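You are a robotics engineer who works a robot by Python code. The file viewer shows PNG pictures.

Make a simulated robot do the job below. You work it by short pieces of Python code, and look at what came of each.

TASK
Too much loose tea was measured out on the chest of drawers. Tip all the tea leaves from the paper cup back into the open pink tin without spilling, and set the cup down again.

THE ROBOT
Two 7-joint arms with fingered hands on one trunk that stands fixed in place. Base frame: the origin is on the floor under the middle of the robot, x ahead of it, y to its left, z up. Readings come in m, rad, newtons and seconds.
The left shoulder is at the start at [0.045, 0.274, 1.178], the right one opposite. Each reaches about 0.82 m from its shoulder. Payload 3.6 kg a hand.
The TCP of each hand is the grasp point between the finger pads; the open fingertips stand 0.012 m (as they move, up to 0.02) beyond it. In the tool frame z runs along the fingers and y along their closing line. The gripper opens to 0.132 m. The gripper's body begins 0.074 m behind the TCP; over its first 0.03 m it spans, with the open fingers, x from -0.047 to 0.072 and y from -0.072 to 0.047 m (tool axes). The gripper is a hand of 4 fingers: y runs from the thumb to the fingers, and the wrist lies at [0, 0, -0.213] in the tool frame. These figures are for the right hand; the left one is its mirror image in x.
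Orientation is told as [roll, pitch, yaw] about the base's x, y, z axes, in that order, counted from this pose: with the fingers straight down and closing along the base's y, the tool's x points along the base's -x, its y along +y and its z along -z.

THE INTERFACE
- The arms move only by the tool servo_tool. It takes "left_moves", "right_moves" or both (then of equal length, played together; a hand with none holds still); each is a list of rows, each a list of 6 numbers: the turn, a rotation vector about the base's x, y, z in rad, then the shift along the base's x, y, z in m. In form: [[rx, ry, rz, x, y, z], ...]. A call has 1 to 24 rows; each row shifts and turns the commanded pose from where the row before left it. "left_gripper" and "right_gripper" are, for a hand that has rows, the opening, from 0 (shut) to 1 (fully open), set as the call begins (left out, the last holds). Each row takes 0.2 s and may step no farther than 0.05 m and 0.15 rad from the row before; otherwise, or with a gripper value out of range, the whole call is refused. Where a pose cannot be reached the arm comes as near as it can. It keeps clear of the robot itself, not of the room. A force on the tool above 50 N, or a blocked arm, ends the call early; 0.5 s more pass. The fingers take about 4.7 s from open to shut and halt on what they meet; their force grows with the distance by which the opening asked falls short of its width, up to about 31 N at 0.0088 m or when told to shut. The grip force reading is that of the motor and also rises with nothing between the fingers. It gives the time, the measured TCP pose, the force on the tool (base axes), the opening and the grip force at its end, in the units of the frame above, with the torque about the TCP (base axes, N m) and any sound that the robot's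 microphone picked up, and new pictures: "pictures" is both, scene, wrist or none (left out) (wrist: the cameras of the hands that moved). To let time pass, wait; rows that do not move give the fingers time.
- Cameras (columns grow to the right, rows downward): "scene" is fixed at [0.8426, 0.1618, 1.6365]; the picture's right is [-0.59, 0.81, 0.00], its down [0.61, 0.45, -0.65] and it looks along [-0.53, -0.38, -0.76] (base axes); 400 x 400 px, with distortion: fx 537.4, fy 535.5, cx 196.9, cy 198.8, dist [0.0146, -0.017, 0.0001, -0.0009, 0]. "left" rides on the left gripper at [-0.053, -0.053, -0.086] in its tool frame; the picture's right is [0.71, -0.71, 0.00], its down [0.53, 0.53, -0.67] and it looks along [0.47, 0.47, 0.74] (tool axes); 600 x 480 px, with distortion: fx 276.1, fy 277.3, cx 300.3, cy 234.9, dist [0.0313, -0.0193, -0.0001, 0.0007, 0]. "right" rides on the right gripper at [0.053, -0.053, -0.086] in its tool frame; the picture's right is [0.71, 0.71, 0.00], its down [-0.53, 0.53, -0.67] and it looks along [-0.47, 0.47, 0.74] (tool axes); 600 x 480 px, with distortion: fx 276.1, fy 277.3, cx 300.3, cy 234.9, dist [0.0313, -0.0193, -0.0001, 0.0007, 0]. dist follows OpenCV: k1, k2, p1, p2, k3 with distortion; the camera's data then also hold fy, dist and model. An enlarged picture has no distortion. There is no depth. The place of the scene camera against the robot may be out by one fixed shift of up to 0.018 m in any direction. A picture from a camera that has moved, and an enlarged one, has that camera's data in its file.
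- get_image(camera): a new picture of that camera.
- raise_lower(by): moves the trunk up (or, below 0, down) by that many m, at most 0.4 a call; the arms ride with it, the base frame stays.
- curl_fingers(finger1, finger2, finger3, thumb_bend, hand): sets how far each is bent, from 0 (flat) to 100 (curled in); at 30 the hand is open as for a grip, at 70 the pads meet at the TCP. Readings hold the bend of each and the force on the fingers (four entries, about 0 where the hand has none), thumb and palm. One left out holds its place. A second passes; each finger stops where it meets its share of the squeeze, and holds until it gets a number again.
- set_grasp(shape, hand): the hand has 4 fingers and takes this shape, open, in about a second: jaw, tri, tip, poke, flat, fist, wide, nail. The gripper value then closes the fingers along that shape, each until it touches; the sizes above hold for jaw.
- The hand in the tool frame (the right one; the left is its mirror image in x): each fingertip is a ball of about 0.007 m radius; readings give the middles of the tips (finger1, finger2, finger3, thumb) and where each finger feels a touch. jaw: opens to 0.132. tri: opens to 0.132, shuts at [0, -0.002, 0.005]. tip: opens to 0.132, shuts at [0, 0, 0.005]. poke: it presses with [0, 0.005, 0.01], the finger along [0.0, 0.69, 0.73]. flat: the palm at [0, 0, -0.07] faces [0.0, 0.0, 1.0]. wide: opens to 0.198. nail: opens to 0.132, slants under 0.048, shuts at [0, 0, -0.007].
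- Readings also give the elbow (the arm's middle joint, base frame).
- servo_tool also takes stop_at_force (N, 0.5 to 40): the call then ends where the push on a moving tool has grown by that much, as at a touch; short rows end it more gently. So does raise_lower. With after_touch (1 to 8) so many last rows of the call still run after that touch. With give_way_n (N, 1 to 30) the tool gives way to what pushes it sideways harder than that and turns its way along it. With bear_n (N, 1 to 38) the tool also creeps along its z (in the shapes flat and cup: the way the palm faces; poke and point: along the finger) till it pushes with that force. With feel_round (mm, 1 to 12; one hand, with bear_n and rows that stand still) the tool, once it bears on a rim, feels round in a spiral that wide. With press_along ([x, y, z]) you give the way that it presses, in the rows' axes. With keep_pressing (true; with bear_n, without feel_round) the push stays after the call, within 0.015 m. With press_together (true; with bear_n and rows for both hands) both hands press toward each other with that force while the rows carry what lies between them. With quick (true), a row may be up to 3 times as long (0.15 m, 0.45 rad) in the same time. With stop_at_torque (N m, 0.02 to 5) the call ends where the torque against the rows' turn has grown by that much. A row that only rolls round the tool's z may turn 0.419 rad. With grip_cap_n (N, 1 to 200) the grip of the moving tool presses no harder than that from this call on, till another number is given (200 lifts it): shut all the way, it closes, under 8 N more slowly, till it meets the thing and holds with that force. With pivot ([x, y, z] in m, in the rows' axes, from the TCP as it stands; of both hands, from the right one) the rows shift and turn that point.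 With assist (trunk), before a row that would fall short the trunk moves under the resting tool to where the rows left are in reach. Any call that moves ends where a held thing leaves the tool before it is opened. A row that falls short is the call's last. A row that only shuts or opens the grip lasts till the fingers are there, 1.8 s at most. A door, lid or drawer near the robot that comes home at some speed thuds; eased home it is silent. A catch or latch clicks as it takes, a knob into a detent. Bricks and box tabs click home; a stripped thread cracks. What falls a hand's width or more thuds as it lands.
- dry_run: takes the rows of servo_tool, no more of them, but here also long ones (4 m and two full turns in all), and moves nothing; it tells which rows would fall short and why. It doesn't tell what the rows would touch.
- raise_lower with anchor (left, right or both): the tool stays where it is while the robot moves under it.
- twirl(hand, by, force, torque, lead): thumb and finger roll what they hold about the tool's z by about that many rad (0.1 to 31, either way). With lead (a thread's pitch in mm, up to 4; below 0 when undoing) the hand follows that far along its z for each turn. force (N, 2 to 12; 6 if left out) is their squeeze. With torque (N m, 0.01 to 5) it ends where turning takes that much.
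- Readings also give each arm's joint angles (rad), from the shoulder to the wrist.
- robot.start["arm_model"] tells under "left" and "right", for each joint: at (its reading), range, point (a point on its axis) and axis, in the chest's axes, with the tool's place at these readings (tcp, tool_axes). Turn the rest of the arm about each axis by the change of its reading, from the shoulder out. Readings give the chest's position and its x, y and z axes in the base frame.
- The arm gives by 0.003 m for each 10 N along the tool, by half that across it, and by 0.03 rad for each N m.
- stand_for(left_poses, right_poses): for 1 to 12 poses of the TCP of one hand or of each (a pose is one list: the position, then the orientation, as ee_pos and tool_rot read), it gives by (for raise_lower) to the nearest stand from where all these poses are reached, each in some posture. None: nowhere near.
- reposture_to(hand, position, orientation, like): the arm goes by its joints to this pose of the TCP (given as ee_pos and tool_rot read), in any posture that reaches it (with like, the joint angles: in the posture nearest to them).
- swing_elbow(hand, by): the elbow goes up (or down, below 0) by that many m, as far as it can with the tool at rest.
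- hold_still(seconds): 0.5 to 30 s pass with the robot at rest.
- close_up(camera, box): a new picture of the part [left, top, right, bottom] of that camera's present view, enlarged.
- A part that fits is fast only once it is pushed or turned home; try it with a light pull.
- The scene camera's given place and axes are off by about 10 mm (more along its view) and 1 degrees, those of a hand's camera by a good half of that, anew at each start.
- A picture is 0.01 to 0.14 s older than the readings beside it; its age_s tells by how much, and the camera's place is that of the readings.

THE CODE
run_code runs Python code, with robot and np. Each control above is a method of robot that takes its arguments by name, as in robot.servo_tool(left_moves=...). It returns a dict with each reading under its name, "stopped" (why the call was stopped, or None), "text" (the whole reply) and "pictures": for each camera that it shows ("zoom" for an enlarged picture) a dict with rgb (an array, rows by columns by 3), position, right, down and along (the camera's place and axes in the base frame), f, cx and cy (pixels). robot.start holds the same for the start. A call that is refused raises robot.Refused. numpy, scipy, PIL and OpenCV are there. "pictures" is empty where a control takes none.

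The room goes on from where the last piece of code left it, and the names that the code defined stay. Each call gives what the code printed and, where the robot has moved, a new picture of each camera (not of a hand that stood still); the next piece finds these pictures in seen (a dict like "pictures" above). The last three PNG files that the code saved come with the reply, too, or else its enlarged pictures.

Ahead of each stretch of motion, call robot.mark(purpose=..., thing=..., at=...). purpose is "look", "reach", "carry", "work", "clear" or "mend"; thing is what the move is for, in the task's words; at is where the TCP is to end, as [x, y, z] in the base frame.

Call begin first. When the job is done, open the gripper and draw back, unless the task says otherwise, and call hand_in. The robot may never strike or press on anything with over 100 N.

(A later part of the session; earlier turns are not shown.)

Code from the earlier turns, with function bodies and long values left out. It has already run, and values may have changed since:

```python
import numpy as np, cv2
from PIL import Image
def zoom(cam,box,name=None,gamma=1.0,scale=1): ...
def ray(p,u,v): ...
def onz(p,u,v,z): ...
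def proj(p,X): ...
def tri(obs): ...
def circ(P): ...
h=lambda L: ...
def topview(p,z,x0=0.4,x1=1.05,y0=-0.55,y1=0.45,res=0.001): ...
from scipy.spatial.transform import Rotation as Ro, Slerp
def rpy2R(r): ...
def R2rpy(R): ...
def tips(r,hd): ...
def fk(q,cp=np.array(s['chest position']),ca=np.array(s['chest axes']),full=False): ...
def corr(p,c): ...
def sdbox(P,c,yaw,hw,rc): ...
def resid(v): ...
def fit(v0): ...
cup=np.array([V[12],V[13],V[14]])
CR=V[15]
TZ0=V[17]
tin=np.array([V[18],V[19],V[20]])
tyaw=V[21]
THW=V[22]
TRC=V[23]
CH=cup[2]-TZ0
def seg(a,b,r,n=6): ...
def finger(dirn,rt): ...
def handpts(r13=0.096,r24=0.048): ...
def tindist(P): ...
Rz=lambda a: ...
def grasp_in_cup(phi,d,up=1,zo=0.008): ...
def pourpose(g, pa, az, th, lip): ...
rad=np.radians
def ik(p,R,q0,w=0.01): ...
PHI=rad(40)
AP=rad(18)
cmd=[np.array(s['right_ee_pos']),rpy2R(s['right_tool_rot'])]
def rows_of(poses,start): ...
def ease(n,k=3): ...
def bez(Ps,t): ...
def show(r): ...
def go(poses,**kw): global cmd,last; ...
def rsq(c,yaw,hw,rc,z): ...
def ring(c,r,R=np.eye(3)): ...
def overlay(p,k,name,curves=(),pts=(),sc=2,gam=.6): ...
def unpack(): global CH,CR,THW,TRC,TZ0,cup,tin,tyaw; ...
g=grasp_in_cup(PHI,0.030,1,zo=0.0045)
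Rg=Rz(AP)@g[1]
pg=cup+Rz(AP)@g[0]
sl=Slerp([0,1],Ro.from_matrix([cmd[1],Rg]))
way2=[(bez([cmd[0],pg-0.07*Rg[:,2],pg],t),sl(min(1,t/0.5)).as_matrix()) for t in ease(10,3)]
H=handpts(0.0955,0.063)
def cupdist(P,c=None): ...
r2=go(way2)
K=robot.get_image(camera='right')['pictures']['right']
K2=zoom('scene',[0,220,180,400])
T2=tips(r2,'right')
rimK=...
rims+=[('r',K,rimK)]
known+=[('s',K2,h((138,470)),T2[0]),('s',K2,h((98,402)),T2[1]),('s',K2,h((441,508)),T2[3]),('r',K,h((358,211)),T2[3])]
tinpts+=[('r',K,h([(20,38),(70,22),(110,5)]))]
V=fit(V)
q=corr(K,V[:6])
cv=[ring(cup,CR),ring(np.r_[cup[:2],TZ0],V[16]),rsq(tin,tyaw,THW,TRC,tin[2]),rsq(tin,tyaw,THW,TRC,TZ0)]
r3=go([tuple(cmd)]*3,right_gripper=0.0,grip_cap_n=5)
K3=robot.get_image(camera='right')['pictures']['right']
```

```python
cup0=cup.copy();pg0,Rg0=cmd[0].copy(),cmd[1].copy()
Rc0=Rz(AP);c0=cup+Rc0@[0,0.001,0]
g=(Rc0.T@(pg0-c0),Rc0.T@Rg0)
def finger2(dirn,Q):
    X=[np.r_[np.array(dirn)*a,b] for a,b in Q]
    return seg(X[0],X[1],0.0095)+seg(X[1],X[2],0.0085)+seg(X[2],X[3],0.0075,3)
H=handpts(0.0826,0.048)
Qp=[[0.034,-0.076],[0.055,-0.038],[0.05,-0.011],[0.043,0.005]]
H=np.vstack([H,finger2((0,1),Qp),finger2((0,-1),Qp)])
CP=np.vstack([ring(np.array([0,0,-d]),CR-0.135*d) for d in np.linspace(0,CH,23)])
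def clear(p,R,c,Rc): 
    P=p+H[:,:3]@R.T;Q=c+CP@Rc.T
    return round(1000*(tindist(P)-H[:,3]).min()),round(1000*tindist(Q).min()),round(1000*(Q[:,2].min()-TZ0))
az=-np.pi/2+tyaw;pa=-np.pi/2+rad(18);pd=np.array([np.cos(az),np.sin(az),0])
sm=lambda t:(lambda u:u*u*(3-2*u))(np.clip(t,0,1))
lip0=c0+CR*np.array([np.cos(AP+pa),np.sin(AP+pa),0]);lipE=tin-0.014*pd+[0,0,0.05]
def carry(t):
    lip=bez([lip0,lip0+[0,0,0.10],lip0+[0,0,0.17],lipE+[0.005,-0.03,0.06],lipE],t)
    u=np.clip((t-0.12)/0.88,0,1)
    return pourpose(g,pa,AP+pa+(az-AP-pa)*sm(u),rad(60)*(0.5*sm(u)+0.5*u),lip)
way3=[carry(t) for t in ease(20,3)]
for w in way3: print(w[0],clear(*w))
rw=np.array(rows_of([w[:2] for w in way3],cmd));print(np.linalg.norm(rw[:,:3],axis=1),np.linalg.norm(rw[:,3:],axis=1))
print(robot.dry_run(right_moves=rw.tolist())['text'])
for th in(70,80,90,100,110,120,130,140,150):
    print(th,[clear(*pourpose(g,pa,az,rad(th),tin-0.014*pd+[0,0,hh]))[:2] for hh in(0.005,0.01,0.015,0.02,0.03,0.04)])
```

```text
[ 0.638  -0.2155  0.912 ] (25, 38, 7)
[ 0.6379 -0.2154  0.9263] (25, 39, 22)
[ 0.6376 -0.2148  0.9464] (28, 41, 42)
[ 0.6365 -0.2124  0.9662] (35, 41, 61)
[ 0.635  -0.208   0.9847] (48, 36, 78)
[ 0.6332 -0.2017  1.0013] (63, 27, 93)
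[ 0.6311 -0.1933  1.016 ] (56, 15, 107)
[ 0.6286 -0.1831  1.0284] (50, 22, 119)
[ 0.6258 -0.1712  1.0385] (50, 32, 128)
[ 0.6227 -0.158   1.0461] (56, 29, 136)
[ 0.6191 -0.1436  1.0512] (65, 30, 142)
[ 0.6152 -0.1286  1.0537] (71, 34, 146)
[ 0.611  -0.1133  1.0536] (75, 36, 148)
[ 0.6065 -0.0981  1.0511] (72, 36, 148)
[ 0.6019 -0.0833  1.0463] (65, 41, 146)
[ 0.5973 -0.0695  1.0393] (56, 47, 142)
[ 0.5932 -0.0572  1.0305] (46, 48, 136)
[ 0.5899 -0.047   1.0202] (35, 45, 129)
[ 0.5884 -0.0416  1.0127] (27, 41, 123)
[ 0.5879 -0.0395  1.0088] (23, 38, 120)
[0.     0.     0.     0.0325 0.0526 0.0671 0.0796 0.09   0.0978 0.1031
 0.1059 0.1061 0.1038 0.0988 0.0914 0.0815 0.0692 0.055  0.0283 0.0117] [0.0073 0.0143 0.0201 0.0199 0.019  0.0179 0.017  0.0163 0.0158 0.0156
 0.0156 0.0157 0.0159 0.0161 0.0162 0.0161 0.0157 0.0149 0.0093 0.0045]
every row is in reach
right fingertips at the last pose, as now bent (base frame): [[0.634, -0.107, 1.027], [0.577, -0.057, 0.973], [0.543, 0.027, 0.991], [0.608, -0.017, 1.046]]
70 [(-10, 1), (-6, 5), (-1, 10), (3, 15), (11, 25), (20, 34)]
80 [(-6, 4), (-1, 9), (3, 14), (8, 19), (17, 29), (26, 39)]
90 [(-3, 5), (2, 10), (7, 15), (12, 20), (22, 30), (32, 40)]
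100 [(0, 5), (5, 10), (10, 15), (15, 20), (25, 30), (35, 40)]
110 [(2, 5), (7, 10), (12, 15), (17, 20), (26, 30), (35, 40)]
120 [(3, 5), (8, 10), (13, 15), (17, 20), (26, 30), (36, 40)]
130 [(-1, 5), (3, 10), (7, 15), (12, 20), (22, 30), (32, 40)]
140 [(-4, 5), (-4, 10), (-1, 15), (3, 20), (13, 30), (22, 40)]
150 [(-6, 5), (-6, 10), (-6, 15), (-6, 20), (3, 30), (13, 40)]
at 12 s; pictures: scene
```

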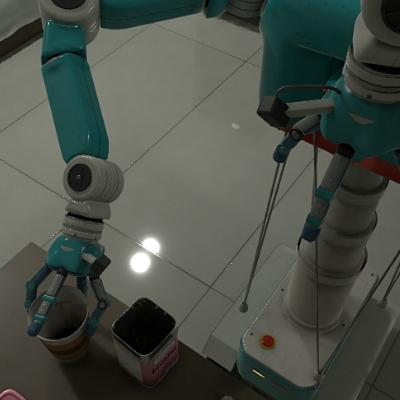

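```python
robot.mark(purpose='carry',thing='paper cup',at=[float(x) for x in way3[-1][0]])
r4=go([w[:2] for w in way3])
def cupnow(r):
    R=rpy2R(r['right_tool_rot']);Rc=R@g[1].T;return np.array(r['right_ee_pos'])-Rc@g[0],Rc
def look(r,box=[70,220,250,400]):
    c,Rc=cupnow(r)
    cv=[ring(c,CR,Rc),ring(c-CH*Rc[:,2],0.03,Rc),rsq(tin,tyaw,THW,TRC,tin[2])]
    K=robot.get_image(camera='right')['pictures']['right'];Z=zoom('scene',box)
    lip=cv[0][cv[0][:,2].argmin()];print('lip-tin',(lip-tin)@Rz(tyaw),'tilt',np.degrees(np.arccos(Rc[2,2])))
    overlay(K,'r','a.png',cv,pts=[lip,np.r_[lip[:2],tin[2]]]);overlay(Z,'s','b.png',cv,pts=tips(r,'right'))
    return K,Z
K4,Z4=look(r4)
```

```text
t: 16.1
left_ee_pos: [0.4506, 0.0789, 1.2304]
left_tool_rot: [0.0, 0.001, 0.002]
left_force: [0.5, 0.4, 0.1]
left_torque: [0.02, 0.04, 0.0]
left_gripper_width: 0.1321
left_gripper_force: 0.1
left_shape: jaw
left_bend: [30.0, 30.0, 30.0, 30.0]
left_finger forces: [0.0, 0.0, 0.0, 0.1, 0.0, 0.0]
left_fingertips: [[-0.0732, -0.0007, 0.0051], [0.0004, 0.0733, 0.0051], [0.0731, 0.0007, 0.0047], [-0.0009, -0.073, 0.005]]
left_joint angles: [1.998, 0.632, -1.108, 1.232, -1.194, 1.967, -0.414]
left_elbow: [0.3206, 0.305, 1.3244]
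right_ee_pos: [0.5883, -0.0413, 1.0097]
right_tool_rot: [-1.0, 0.218, 2.168]
right_force: [-0.8, -0.2, 0.2]
right_torque: [0.0, -0.03, -0.04]
right_gripper_width: 0.0698
right_gripper_force: 4.8
right_shape: tip
right_bend: [18.0, 51.0, 18.0, 46.0]
right_finger forces: [0.0, 4.1, 0.0, 0.1, 3.7, 0.0]
right_fingertips: [[0.0826, -0.0003, 0.0014], [-0.001, 0.0387, 0.0049], [-0.0826, -0.0005, 0.0014], [0.0005, -0.044, 0.0047]]
right_touch: [-, [-0.0005, 0.0338, 0.0041], -, [-0.0005, -0.0397, 0.0025]]
right_joint angles: [1.452, 0.761, -1.379, 1.836, -2.585, 0.937, 1.058]
right_elbow: [0.3343, -0.3925, 1.164]
right joints allow a turn about the tool's z of: [2.793, -5.061]
trunk travel left (down, up): [-0.428, 0.248]
chest position: [0.0063, 0.0, 1.149]
chest axes: [[0.9996, 0.0001, -0.0289], [-0.0001, 1.0, 0.0], [0.0289, 0.0, 0.9996]]
err [ 0.0004 -0.0018  0.0009] [-0.0056 -0.0013  0.0018]
lip-tin [0.0015 0.0121 0.0512] tilt 59.68472275754722
at 16 s; pictures: scene, right, a.png, b.png
```

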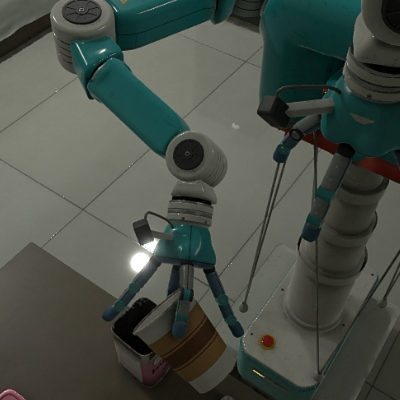

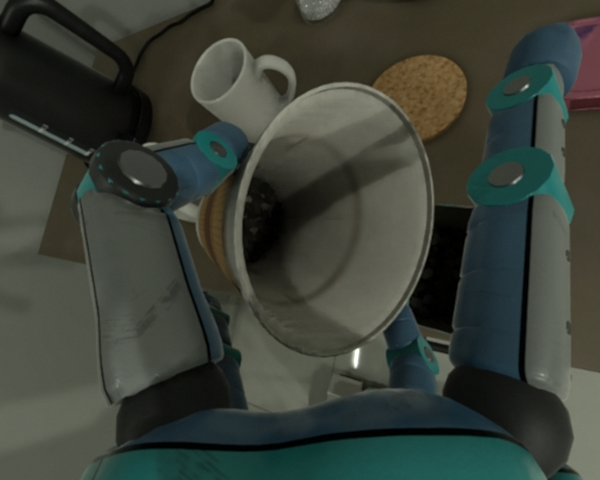

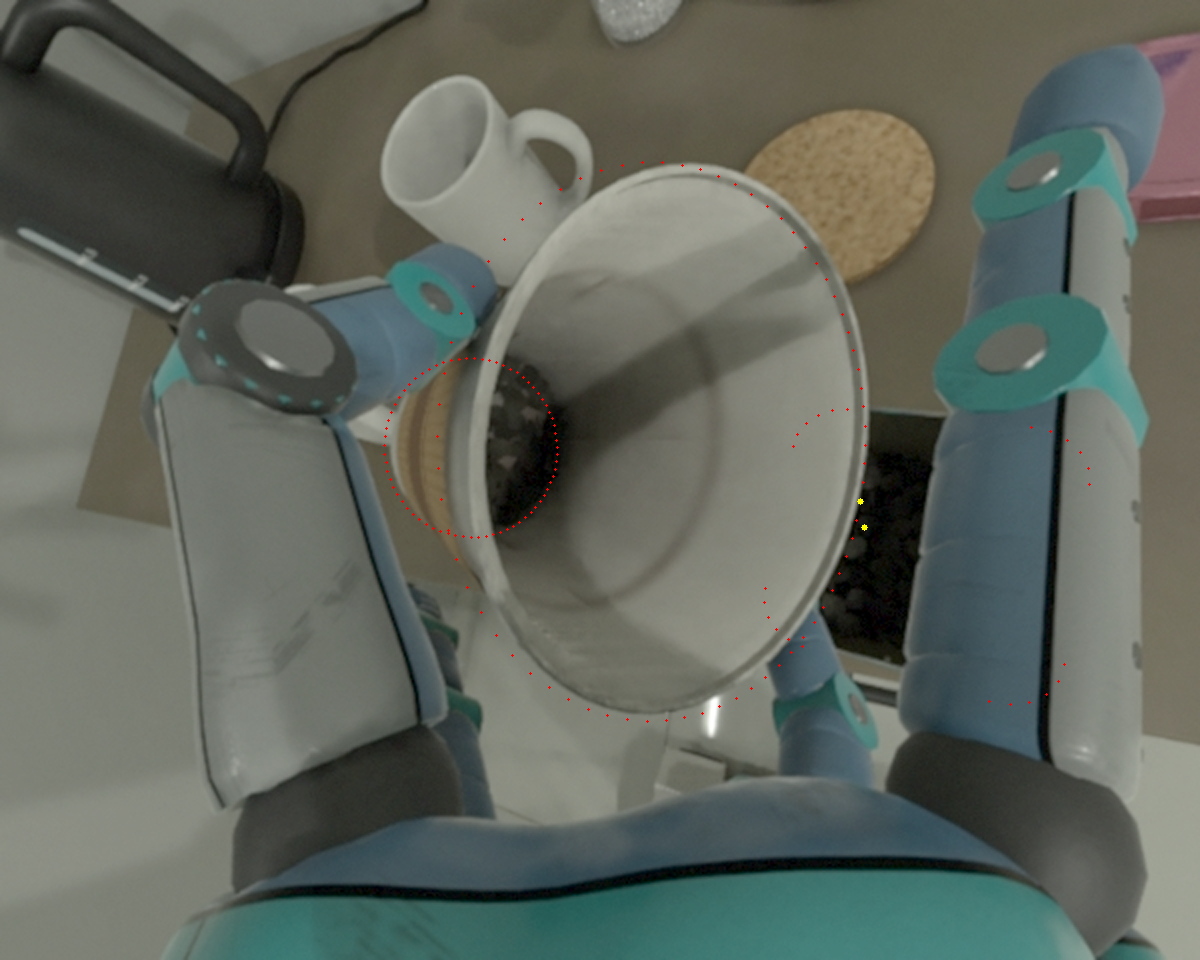

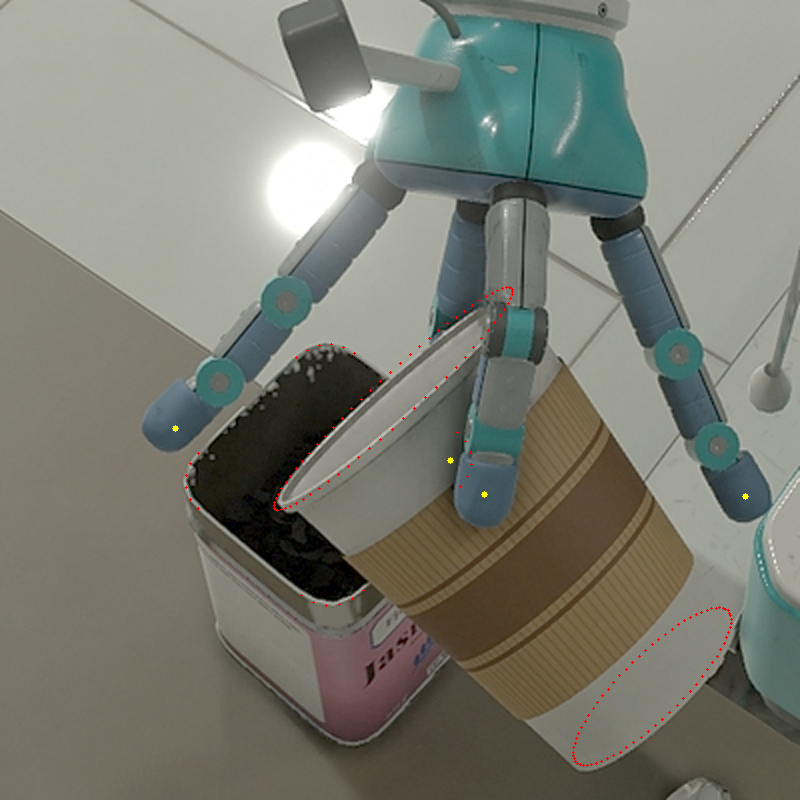

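```python
c,Rc=cupnow(r4);q=corr(K4,V[:6])
U=h([(690,163),(760,184),(820,250),(860,345),(868,420),(857,500),(835,570),(800,630),(750,685),(700,708),(650,714),(580,692),(520,635),(480,560),(468,450),(485,340),(540,250),(620,180)])
P=[]
for u in U:
    d=ray(q,*u);P.append(q['position']+d*((c-q['position'])@Rc[:,2])/(d@Rc[:,2]))
P=np.array(P);L=(P-c)@Rc
print(np.c_[np.degrees(np.arctan2(L[:,1],L[:,0])).round(),np.hypot(L[:,0],L[:,1]),(P-tin)@Rz(tyaw)])
```

```text
[[  38.        0.0456    0.0434    0.0429    0.1038]
 [  18.        0.0478    0.0484    0.0351    0.0905]
 [  -4.        0.0478    0.0449    0.0258    0.0746]
 [ -30.        0.0476    0.0324    0.017     0.0595]
 [ -49.        0.0464    0.0185    0.0133    0.0532]
 [ -71.        0.0441    0.0015    0.0126    0.0521]
 [ -91.        0.0435   -0.0138    0.0141    0.0547]
 [-111.        0.0433   -0.0268    0.0179    0.0612]
 [-132.        0.0445   -0.0378    0.0235    0.0708]
 [-148.        0.0442   -0.0422    0.0293    0.0806]
 [-162.        0.044    -0.0435    0.0347    0.0898]
 [ 179.        0.0434   -0.0406    0.0419    0.1021]
 [ 161.        0.0426   -0.0334    0.0479    0.1124]
 [ 144.        0.0423   -0.0243    0.0521    0.1196]
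 [ 124.        0.0411   -0.0108    0.0548    0.1242]
 [ 104.        0.0411    0.0036    0.0555    0.1255]
 [  82.        0.0408    0.0182    0.0534    0.1218]
 [  57.        0.0431    0.0339    0.0487    0.1137]]
at 16 s; pictures: none, as the robot has not moved
```

```python
lat=Rz(tyaw)[:,0]
def lipat(th):
    hh=np.interp(th,[60,70,80,90,100,110,125,130,140,150],[0.05,0.036,0.026,0.019,0.015,0.013,0.013,0.015,0.024,0.034])
    return tin-0.015*pd-lat*0.0055*np.clip((th-60)/15,0,1)+[0,0,hh]
PP=lambda th:pourpose(g,pa,az,rad(th),lipat(th))
print([(th,clear(*PP(th))[:2]) for th in range(60,151,5)])
ths=60+np.cumsum([1.5,3,4,4,4,3.5,3,3,2.5,2.5,2,2,2,1]);print(ths)
way4=[PP(t) for t in ths]
assert min(min(clear(*w)[:2]) for w in way4)>=7
robot.mark(purpose='work',thing='tea leaves from the paper cup into the pink tin',at=[float(x) for x in way4[-1][0]])
r5=go([w[:2] for w in way4],grip_cap_n=3.2)
K5,Z5=look(r5)
```

```text
[(60, (24, 38)), (65, (20, 35)), (70, (17, 31)), (75, (16, 28)), (80, (14, 25)), (85, (13, 23)), (90, (11, 19)), (95, (11, 17)), (100, (11, 15)), (105, (11, 14)), (110, (11, 13)), (115, (12, 13)), (120, (13, 13)), (125, (9, 13)), (130, (7, 15)), (135, (6, 20)), (140, (6, 24)), (145, (6, 29)), (150, (7, 34))]
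[61.5 64.5 68.5 72.5 76.5 80.  83.  86.  88.5 91.  93.  95.  97.  98. ]
t: 19.3
left_ee_pos: [0.4503, 0.0792, 1.23]
left_tool_rot: [0.0, 0.001, 0.002]
left_force: [0.0, -0.4, 0.3]
left_torque: [0.03, 0.01, -0.02]
left_gripper_width: 0.1321
left_gripper_force: 0.1
left_shape: jaw
left_bend: [30.0, 30.0, 30.0, 30.0]
left_finger forces: [0.1, 0.0, 0.0, 0.0, 0.1, 0.0]
left_fingertips: [[-0.0732, -0.0007, 0.0051], [0.0004, 0.0733, 0.0051], [0.0731, 0.0007, 0.0047], [-0.0009, -0.073, 0.005]]
left_joint angles: [1.997, 0.634, -1.108, 1.236, -1.196, 1.965, -0.412]
left_elbow: [0.322, 0.3092, 1.3259]
right_ee_pos: [0.5807, -0.064, 0.9987]
right_tool_rot: [-1.414, -0.305, 2.188]
right_force: [0.2, -0.6, -0.2]
right_torque: [-0.02, 0.02, 0.02]
right_gripper_width: 0.0709
right_gripper_force: 3.2
right_shape: tip
right_bend: [14.0, 50.0, 12.0, 47.0]
right_finger forces: [0.0, 3.2, 0.1, 0.0, 3.0, 0.1]
right_fingertips: [[0.0878, 0.0002, -0.0023], [-0.001, 0.0387, 0.0049], [-0.089, 0.0002, -0.0042], [-0.0003, -0.0457, 0.0056]]
right_touch: [-, [-0.0001, 0.0337, 0.0041], -, [0.0004, -0.0408, 0.0022]]
right_joint angles: [0.674, 0.583, -0.674, 1.866, -2.847, 0.572, 0.89]
right_elbow: [0.2405, -0.4134, 0.9565]
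right joints allow a turn about the tool's z of: [2.269, -3.84]
trunk travel left (down, up): [-0.428, 0.248]
chest position: [0.0061, 0.0001, 1.1497]
chest axes: [[0.9996, 0.0001, -0.0285], [-0.0001, 1.0, -0.0001], [0.0285, 0.0001, 0.9996]]
err [ 0.0003 -0.0003  0.001 ] [-0.0048  0.0013  0.0027]
lip-tin [-0.0044  0.0145  0.0169] tilt 97.7179261561055
at 19 s; pictures: scene, right, a.png, b.png
```

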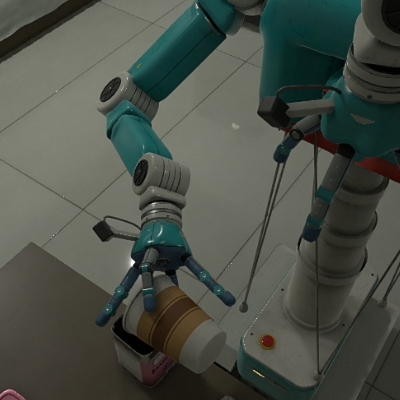

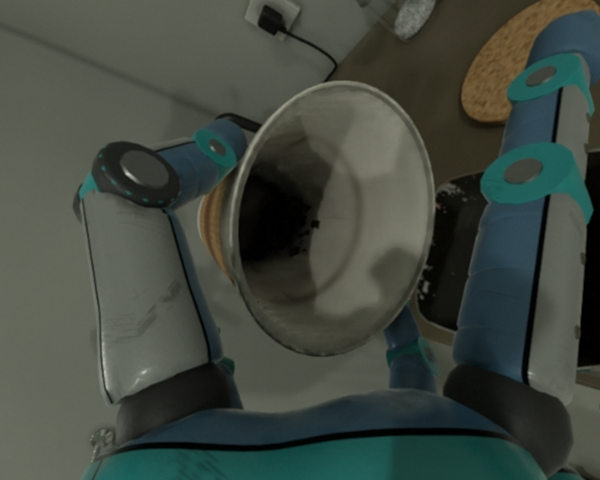

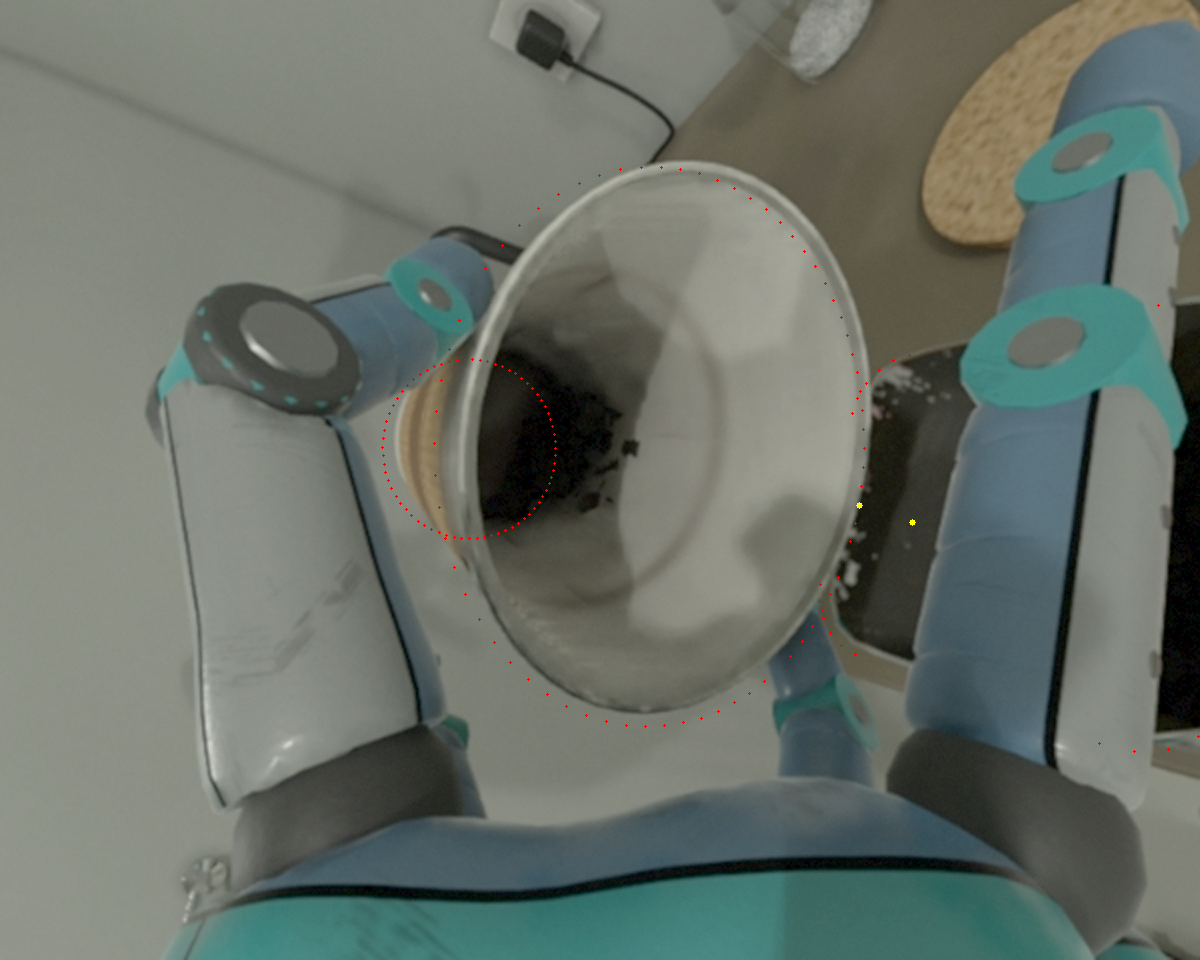

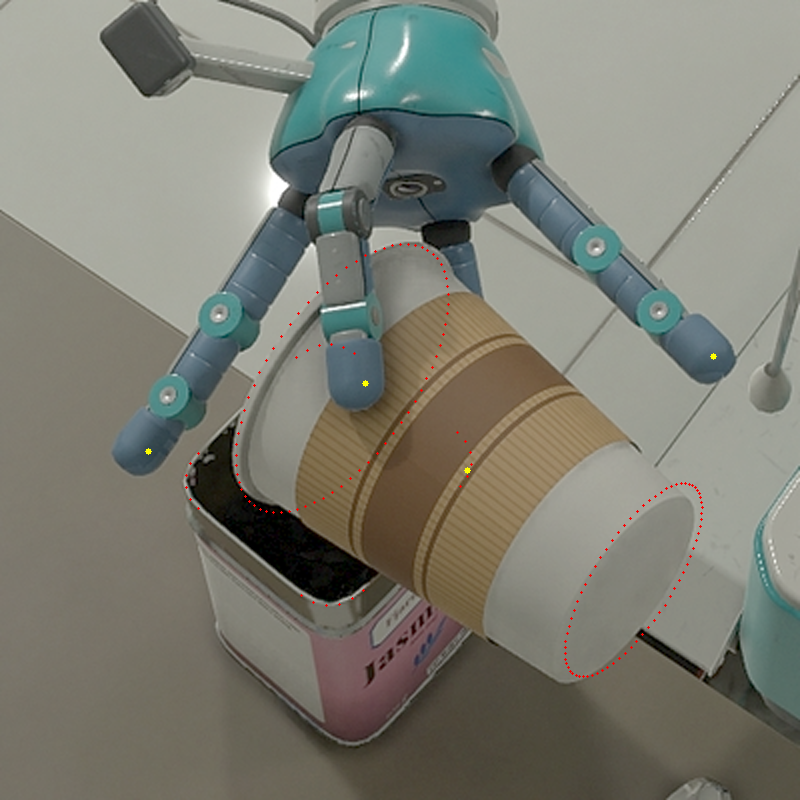

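```python
H=np.vstack([handpts(0.088,0.048),finger2((0,1),Qp),finger2((0,-1),Qp)])
ths=np.linspace(98,124,21)[1:]
way5=[PP(t) for t in ths]
print([(th,clear(*PP(th))[:2]) for th in range(100,151,5)])
d=robot.dry_run(right_moves=rows_of([w[:2] for w in way5]+[PP(t)[:2] for t in(130,140,150)],cmd))['text'];print(d)
assert d.startswith('every row')
robot.mark(purpose='work',thing='tea leaves from the paper cup into the pink tin',at=[float(x) for x in way5[-1][0]])
r6=go([w[:2] for w in way5])
K6,Z6=look(r6)
```

```text
[(100, (11, 15)), (105, (11, 14)), (110, (11, 13)), (115, (12, 13)), (120, (12, 13)), (125, (8, 13)), (130, (5, 15)), (135, (4, 20)), (140, (3, 24)), (145, (3, 29)), (150, (3, 34))]
every row is in reach
right fingertips at the last pose, as now bent (base frame): [[0.626, -0.134, 0.947], [0.571, -0.075, 0.998], [0.52, -0.089, 1.081], [0.591, -0.146, 1.038]]
t: 24.0
left_ee_pos: [0.4503, 0.0791, 1.2301]
left_tool_rot: [0.0, 0.001, 0.002]
left_force: [-0.3, -0.3, 0.2]
left_torque: [0.02, 0.02, 0.02]
left_gripper_width: 0.1321
left_gripper_force: 0.0
left_shape: jaw
left_bend: [30.0, 30.0, 30.0, 30.0]
left_finger forces: [0.1, 0.0, 0.0, 0.0, 0.1, 0.1]
left_fingertips: [[-0.0732, -0.0007, 0.0051], [0.0004, 0.0733, 0.0051], [0.0731, 0.0007, 0.0047], [-0.0009, -0.073, 0.005]]
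left_joint angles: [1.997, 0.634, -1.108, 1.236, -1.194, 1.965, -0.412]
left_elbow: [0.322, 0.3092, 1.3259]
right_ee_pos: [0.5785, -0.089, 0.9995]
right_tool_rot: [-1.775, -0.639, 2.356]
right_force: [0.7, -0.3, -0.3]
right_torque: [-0.02, -0.01, 0.01]
right_gripper_width: 0.0709
right_gripper_force: 3.6
right_shape: tip
right_bend: [14.0, 50.0, 12.0, 47.0]
right_finger forces: [0.0, 3.2, 0.0, 0.0, 3.1, 0.0]
right_fingertips: [[0.0878, 0.0002, -0.0023], [-0.001, 0.0387, 0.0049], [-0.089, 0.0002, -0.0042], [-0.0003, -0.0457, 0.0056]]
right_touch: [-, [-0.0009, 0.0336, 0.0036], -, [-0.0011, -0.0414, 0.0027]]
right_joint angles: [0.421, 0.367, -0.431, 1.768, -2.475, 0.195, 0.518]
right_elbow: [0.1788, -0.3727, 0.8882]
right joints allow a turn about the tool's z of: [2.094, -3.84]
trunk travel left (down, up): [-0.428, 0.248]
chest position: [0.0061, 0.0, 1.1496]
chest axes: [[0.9996, 0.0, -0.0285], [0.0, 1.0, 0.0], [0.0285, 0.0, 0.9996]]
err [-0.     -0.0018  0.0005] [0.003  0.0029 0.0037]
lip-tin [-0.0047  0.0133  0.0135] tilt 124.15917787256471
at 24 s; pictures: scene, right, a.png, b.png
```

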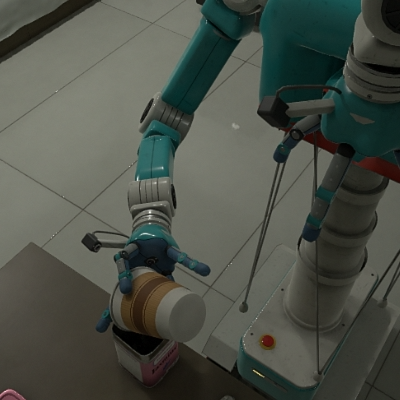

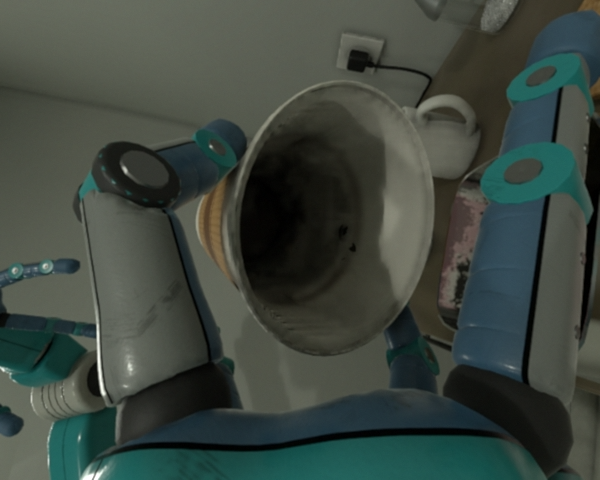

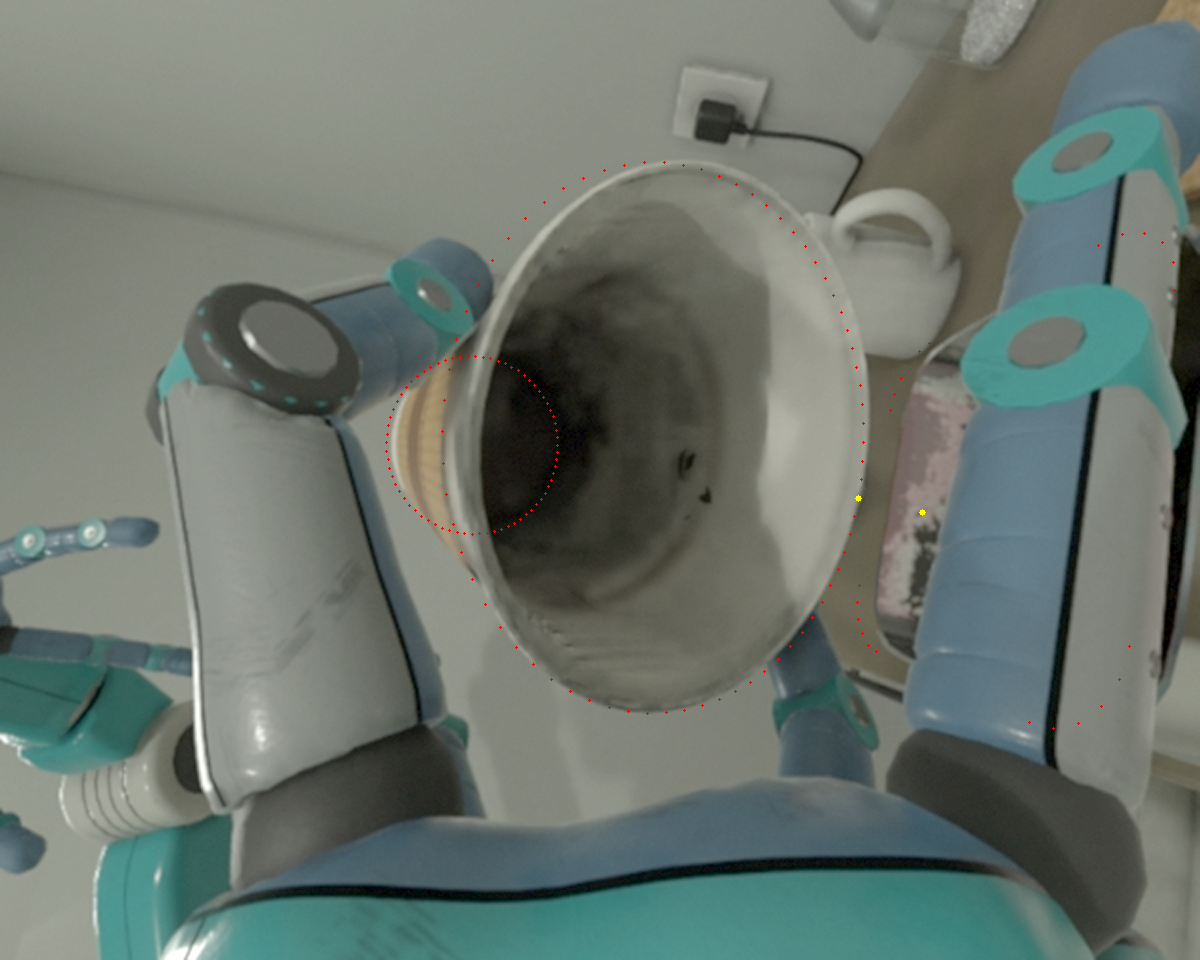

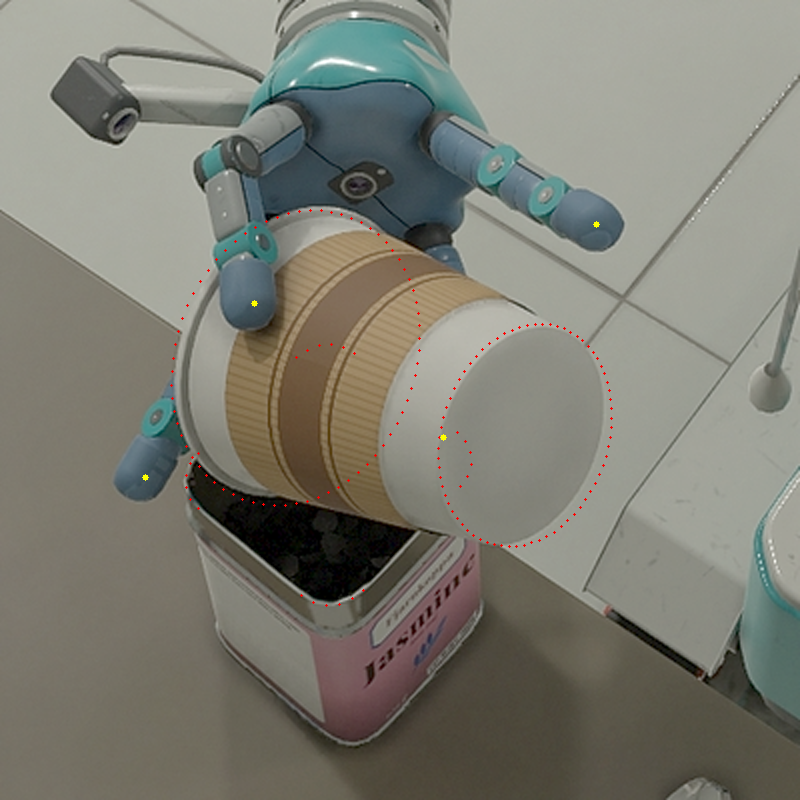

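```python
def zavg(cam,box,name,gam=0.45,n=4,sc=2):
    ps=[zoom(cam,box) for _ in range(n)]
    im=np.mean([p['rgb'] for p in ps],0);im=(255*(im/255.)**gam).astype(np.uint8)
    Image.fromarray(cv2.resize(im,None,fx=sc,fy=sc,interpolation=cv2.INTER_CUBIC)).save(name);return ps[0]
zavg('right',[220,145,410,305],'a.png');zavg('scene',[0,230,260,400],'b.png',0.7)
```

```text
at 24 s; pictures: a.png, b.png
```

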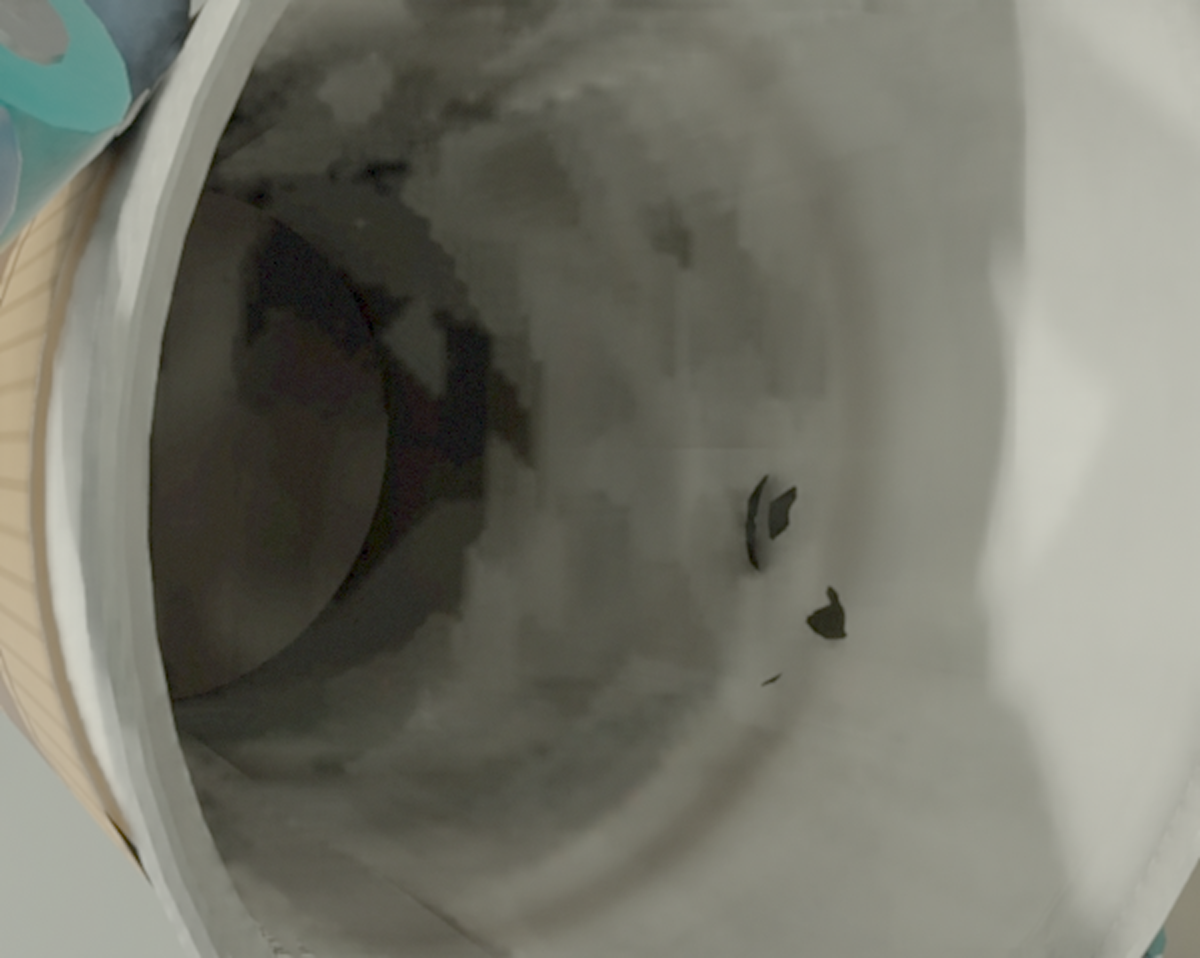

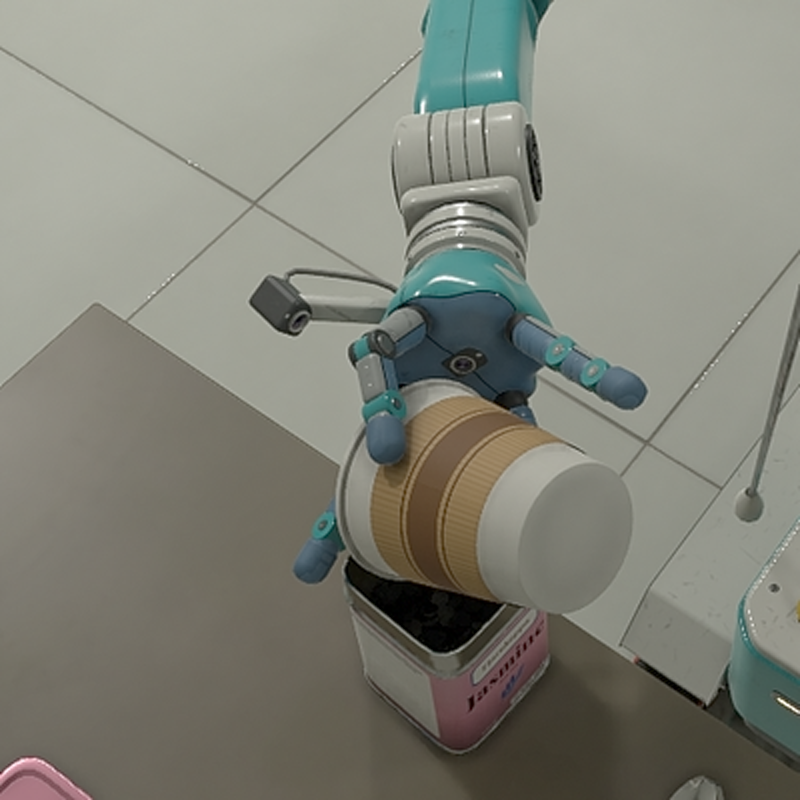

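```python
def lipat(th):
    hh=np.interp(th,[60,70,80,90,100,110,124,130,140,150,160],[0.05,0.036,0.026,0.019,0.015,0.013,0.013,0.017,0.025,0.034,0.042])
    al=np.interp(th,[124,130,140,150,160],[0.015,0.012,0.007,0.004,0.002])
    return tin-al*pd-lat*0.0055*np.clip((th-60)/15,0,1)+[0,0,hh]
print([(th,clear(*PP(th))[:2]) for th in range(124,161,4)])
ths=np.r_[np.linspace(124,146,13)[1:],146,146]
way6=[PP(t) for t in ths]
assert min(min(clear(*w)[:2]) for w in way6)>=7
d=robot.dry_run(right_moves=rows_of([w[:2] for w in way6],cmd))['text'];print(d)
assert d.startswith('every row')
robot.mark(purpose='work',thing='tea leaves from the paper cup into the pink tin',at=[float(x) for x in way6[-1][0]])
r7=go([w[:2] for w in way6])
K7,Z7=look(r7);zavg('right',[220,130,450,320],'c.png',n=2);
```

```text
[(124, (8, 13)), (128, (8, 16)), (132, (8, 19)), (136, (9, 22)), (140, (9, 25)), (144, (9, 29)), (148, (9, 32)), (152, (8, 36)), (156, (7, 39)), (160, (6, 42))]
every row is in reach
right fingertips at the last pose, as now bent (base frame): [[0.625, -0.145, 0.946], [0.57, -0.083, 0.994], [0.52, -0.091, 1.078], [0.591, -0.151, 1.038]]
t: 27.3
left_ee_pos: [0.4503, 0.0791, 1.2301]
left_tool_rot: [0.0, 0.001, 0.002]
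left_force: [0.0, -0.2, 0.9]
left_mean force: [0.24, 0.41, 0.17]
left_torque: [-0.02, 0.03, 0.03]
left_gripper_width: 0.1321
left_gripper_force: 0.1
left_shape: jaw
left_bend: [30.0, 30.0, 30.0, 30.0]
left_finger forces: [0.1, 0.0, 0.0, 0.0, 0.0, 0.0]
left_fingertips: [[-0.0732, -0.0007, 0.0051], [0.0004, 0.0733, 0.0051], [0.0731, 0.0007, 0.0047], [-0.0009, -0.073, 0.005]]
left_joint angles: [1.997, 0.634, -1.108, 1.236, -1.194, 1.965, -0.412]
left_elbow: [0.322, 0.3092, 1.3259]
right_ee_pos: [0.5755, -0.1154, 1.0131]
right_tool_rot: [-2.214, -0.842, 2.654]
right_force: [0.3, -0.2, 0.7]
right_mean force: [-0.32, -0.04, -0.05]
right_torque: [0.01, 0.0, 0.01]
right_gripper_width: 0.0709
right_gripper_force: 3.5
right_shape: tip
right_bend: [14.0, 50.0, 12.0, 47.0]
right_finger forces: [0.0, 3.1, 0.0, 0.1, 3.1, 0.1]
right_fingertips: [[0.0878, 0.0002, -0.0023], [-0.001, 0.0387, 0.0049], [-0.089, 0.0002, -0.0042], [-0.0003, -0.0457, 0.0056]]
right_touch: [-, [0.0003, 0.0341, 0.0043], -, [-0.0001, -0.041, 0.0033]]
right_joint angles: [0.403, 0.401, -0.497, 1.688, -2.304, -0.195, 0.635]
right_elbow: [0.1708, -0.3821, 0.8888]
right joints allow a turn about the tool's z of: [2.618, -4.014]
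trunk travel left (down, up): [-0.428, 0.248]
chest position: [0.0061, 0.0, 1.1496]
chest axes: [[0.9996, 0.0, -0.0285], [0.0, 1.0, 0.0], [0.0285, 0.0, 0.9996]]
err [-0.0006  0.0011  0.0017] [-0.0015  0.0005  0.0021]
lip-tin [-0.0055  0.0062  0.0321] tilt 145.91392152907923
at 27 s; pictures: scene, right, a.png, b.png, c.png
```

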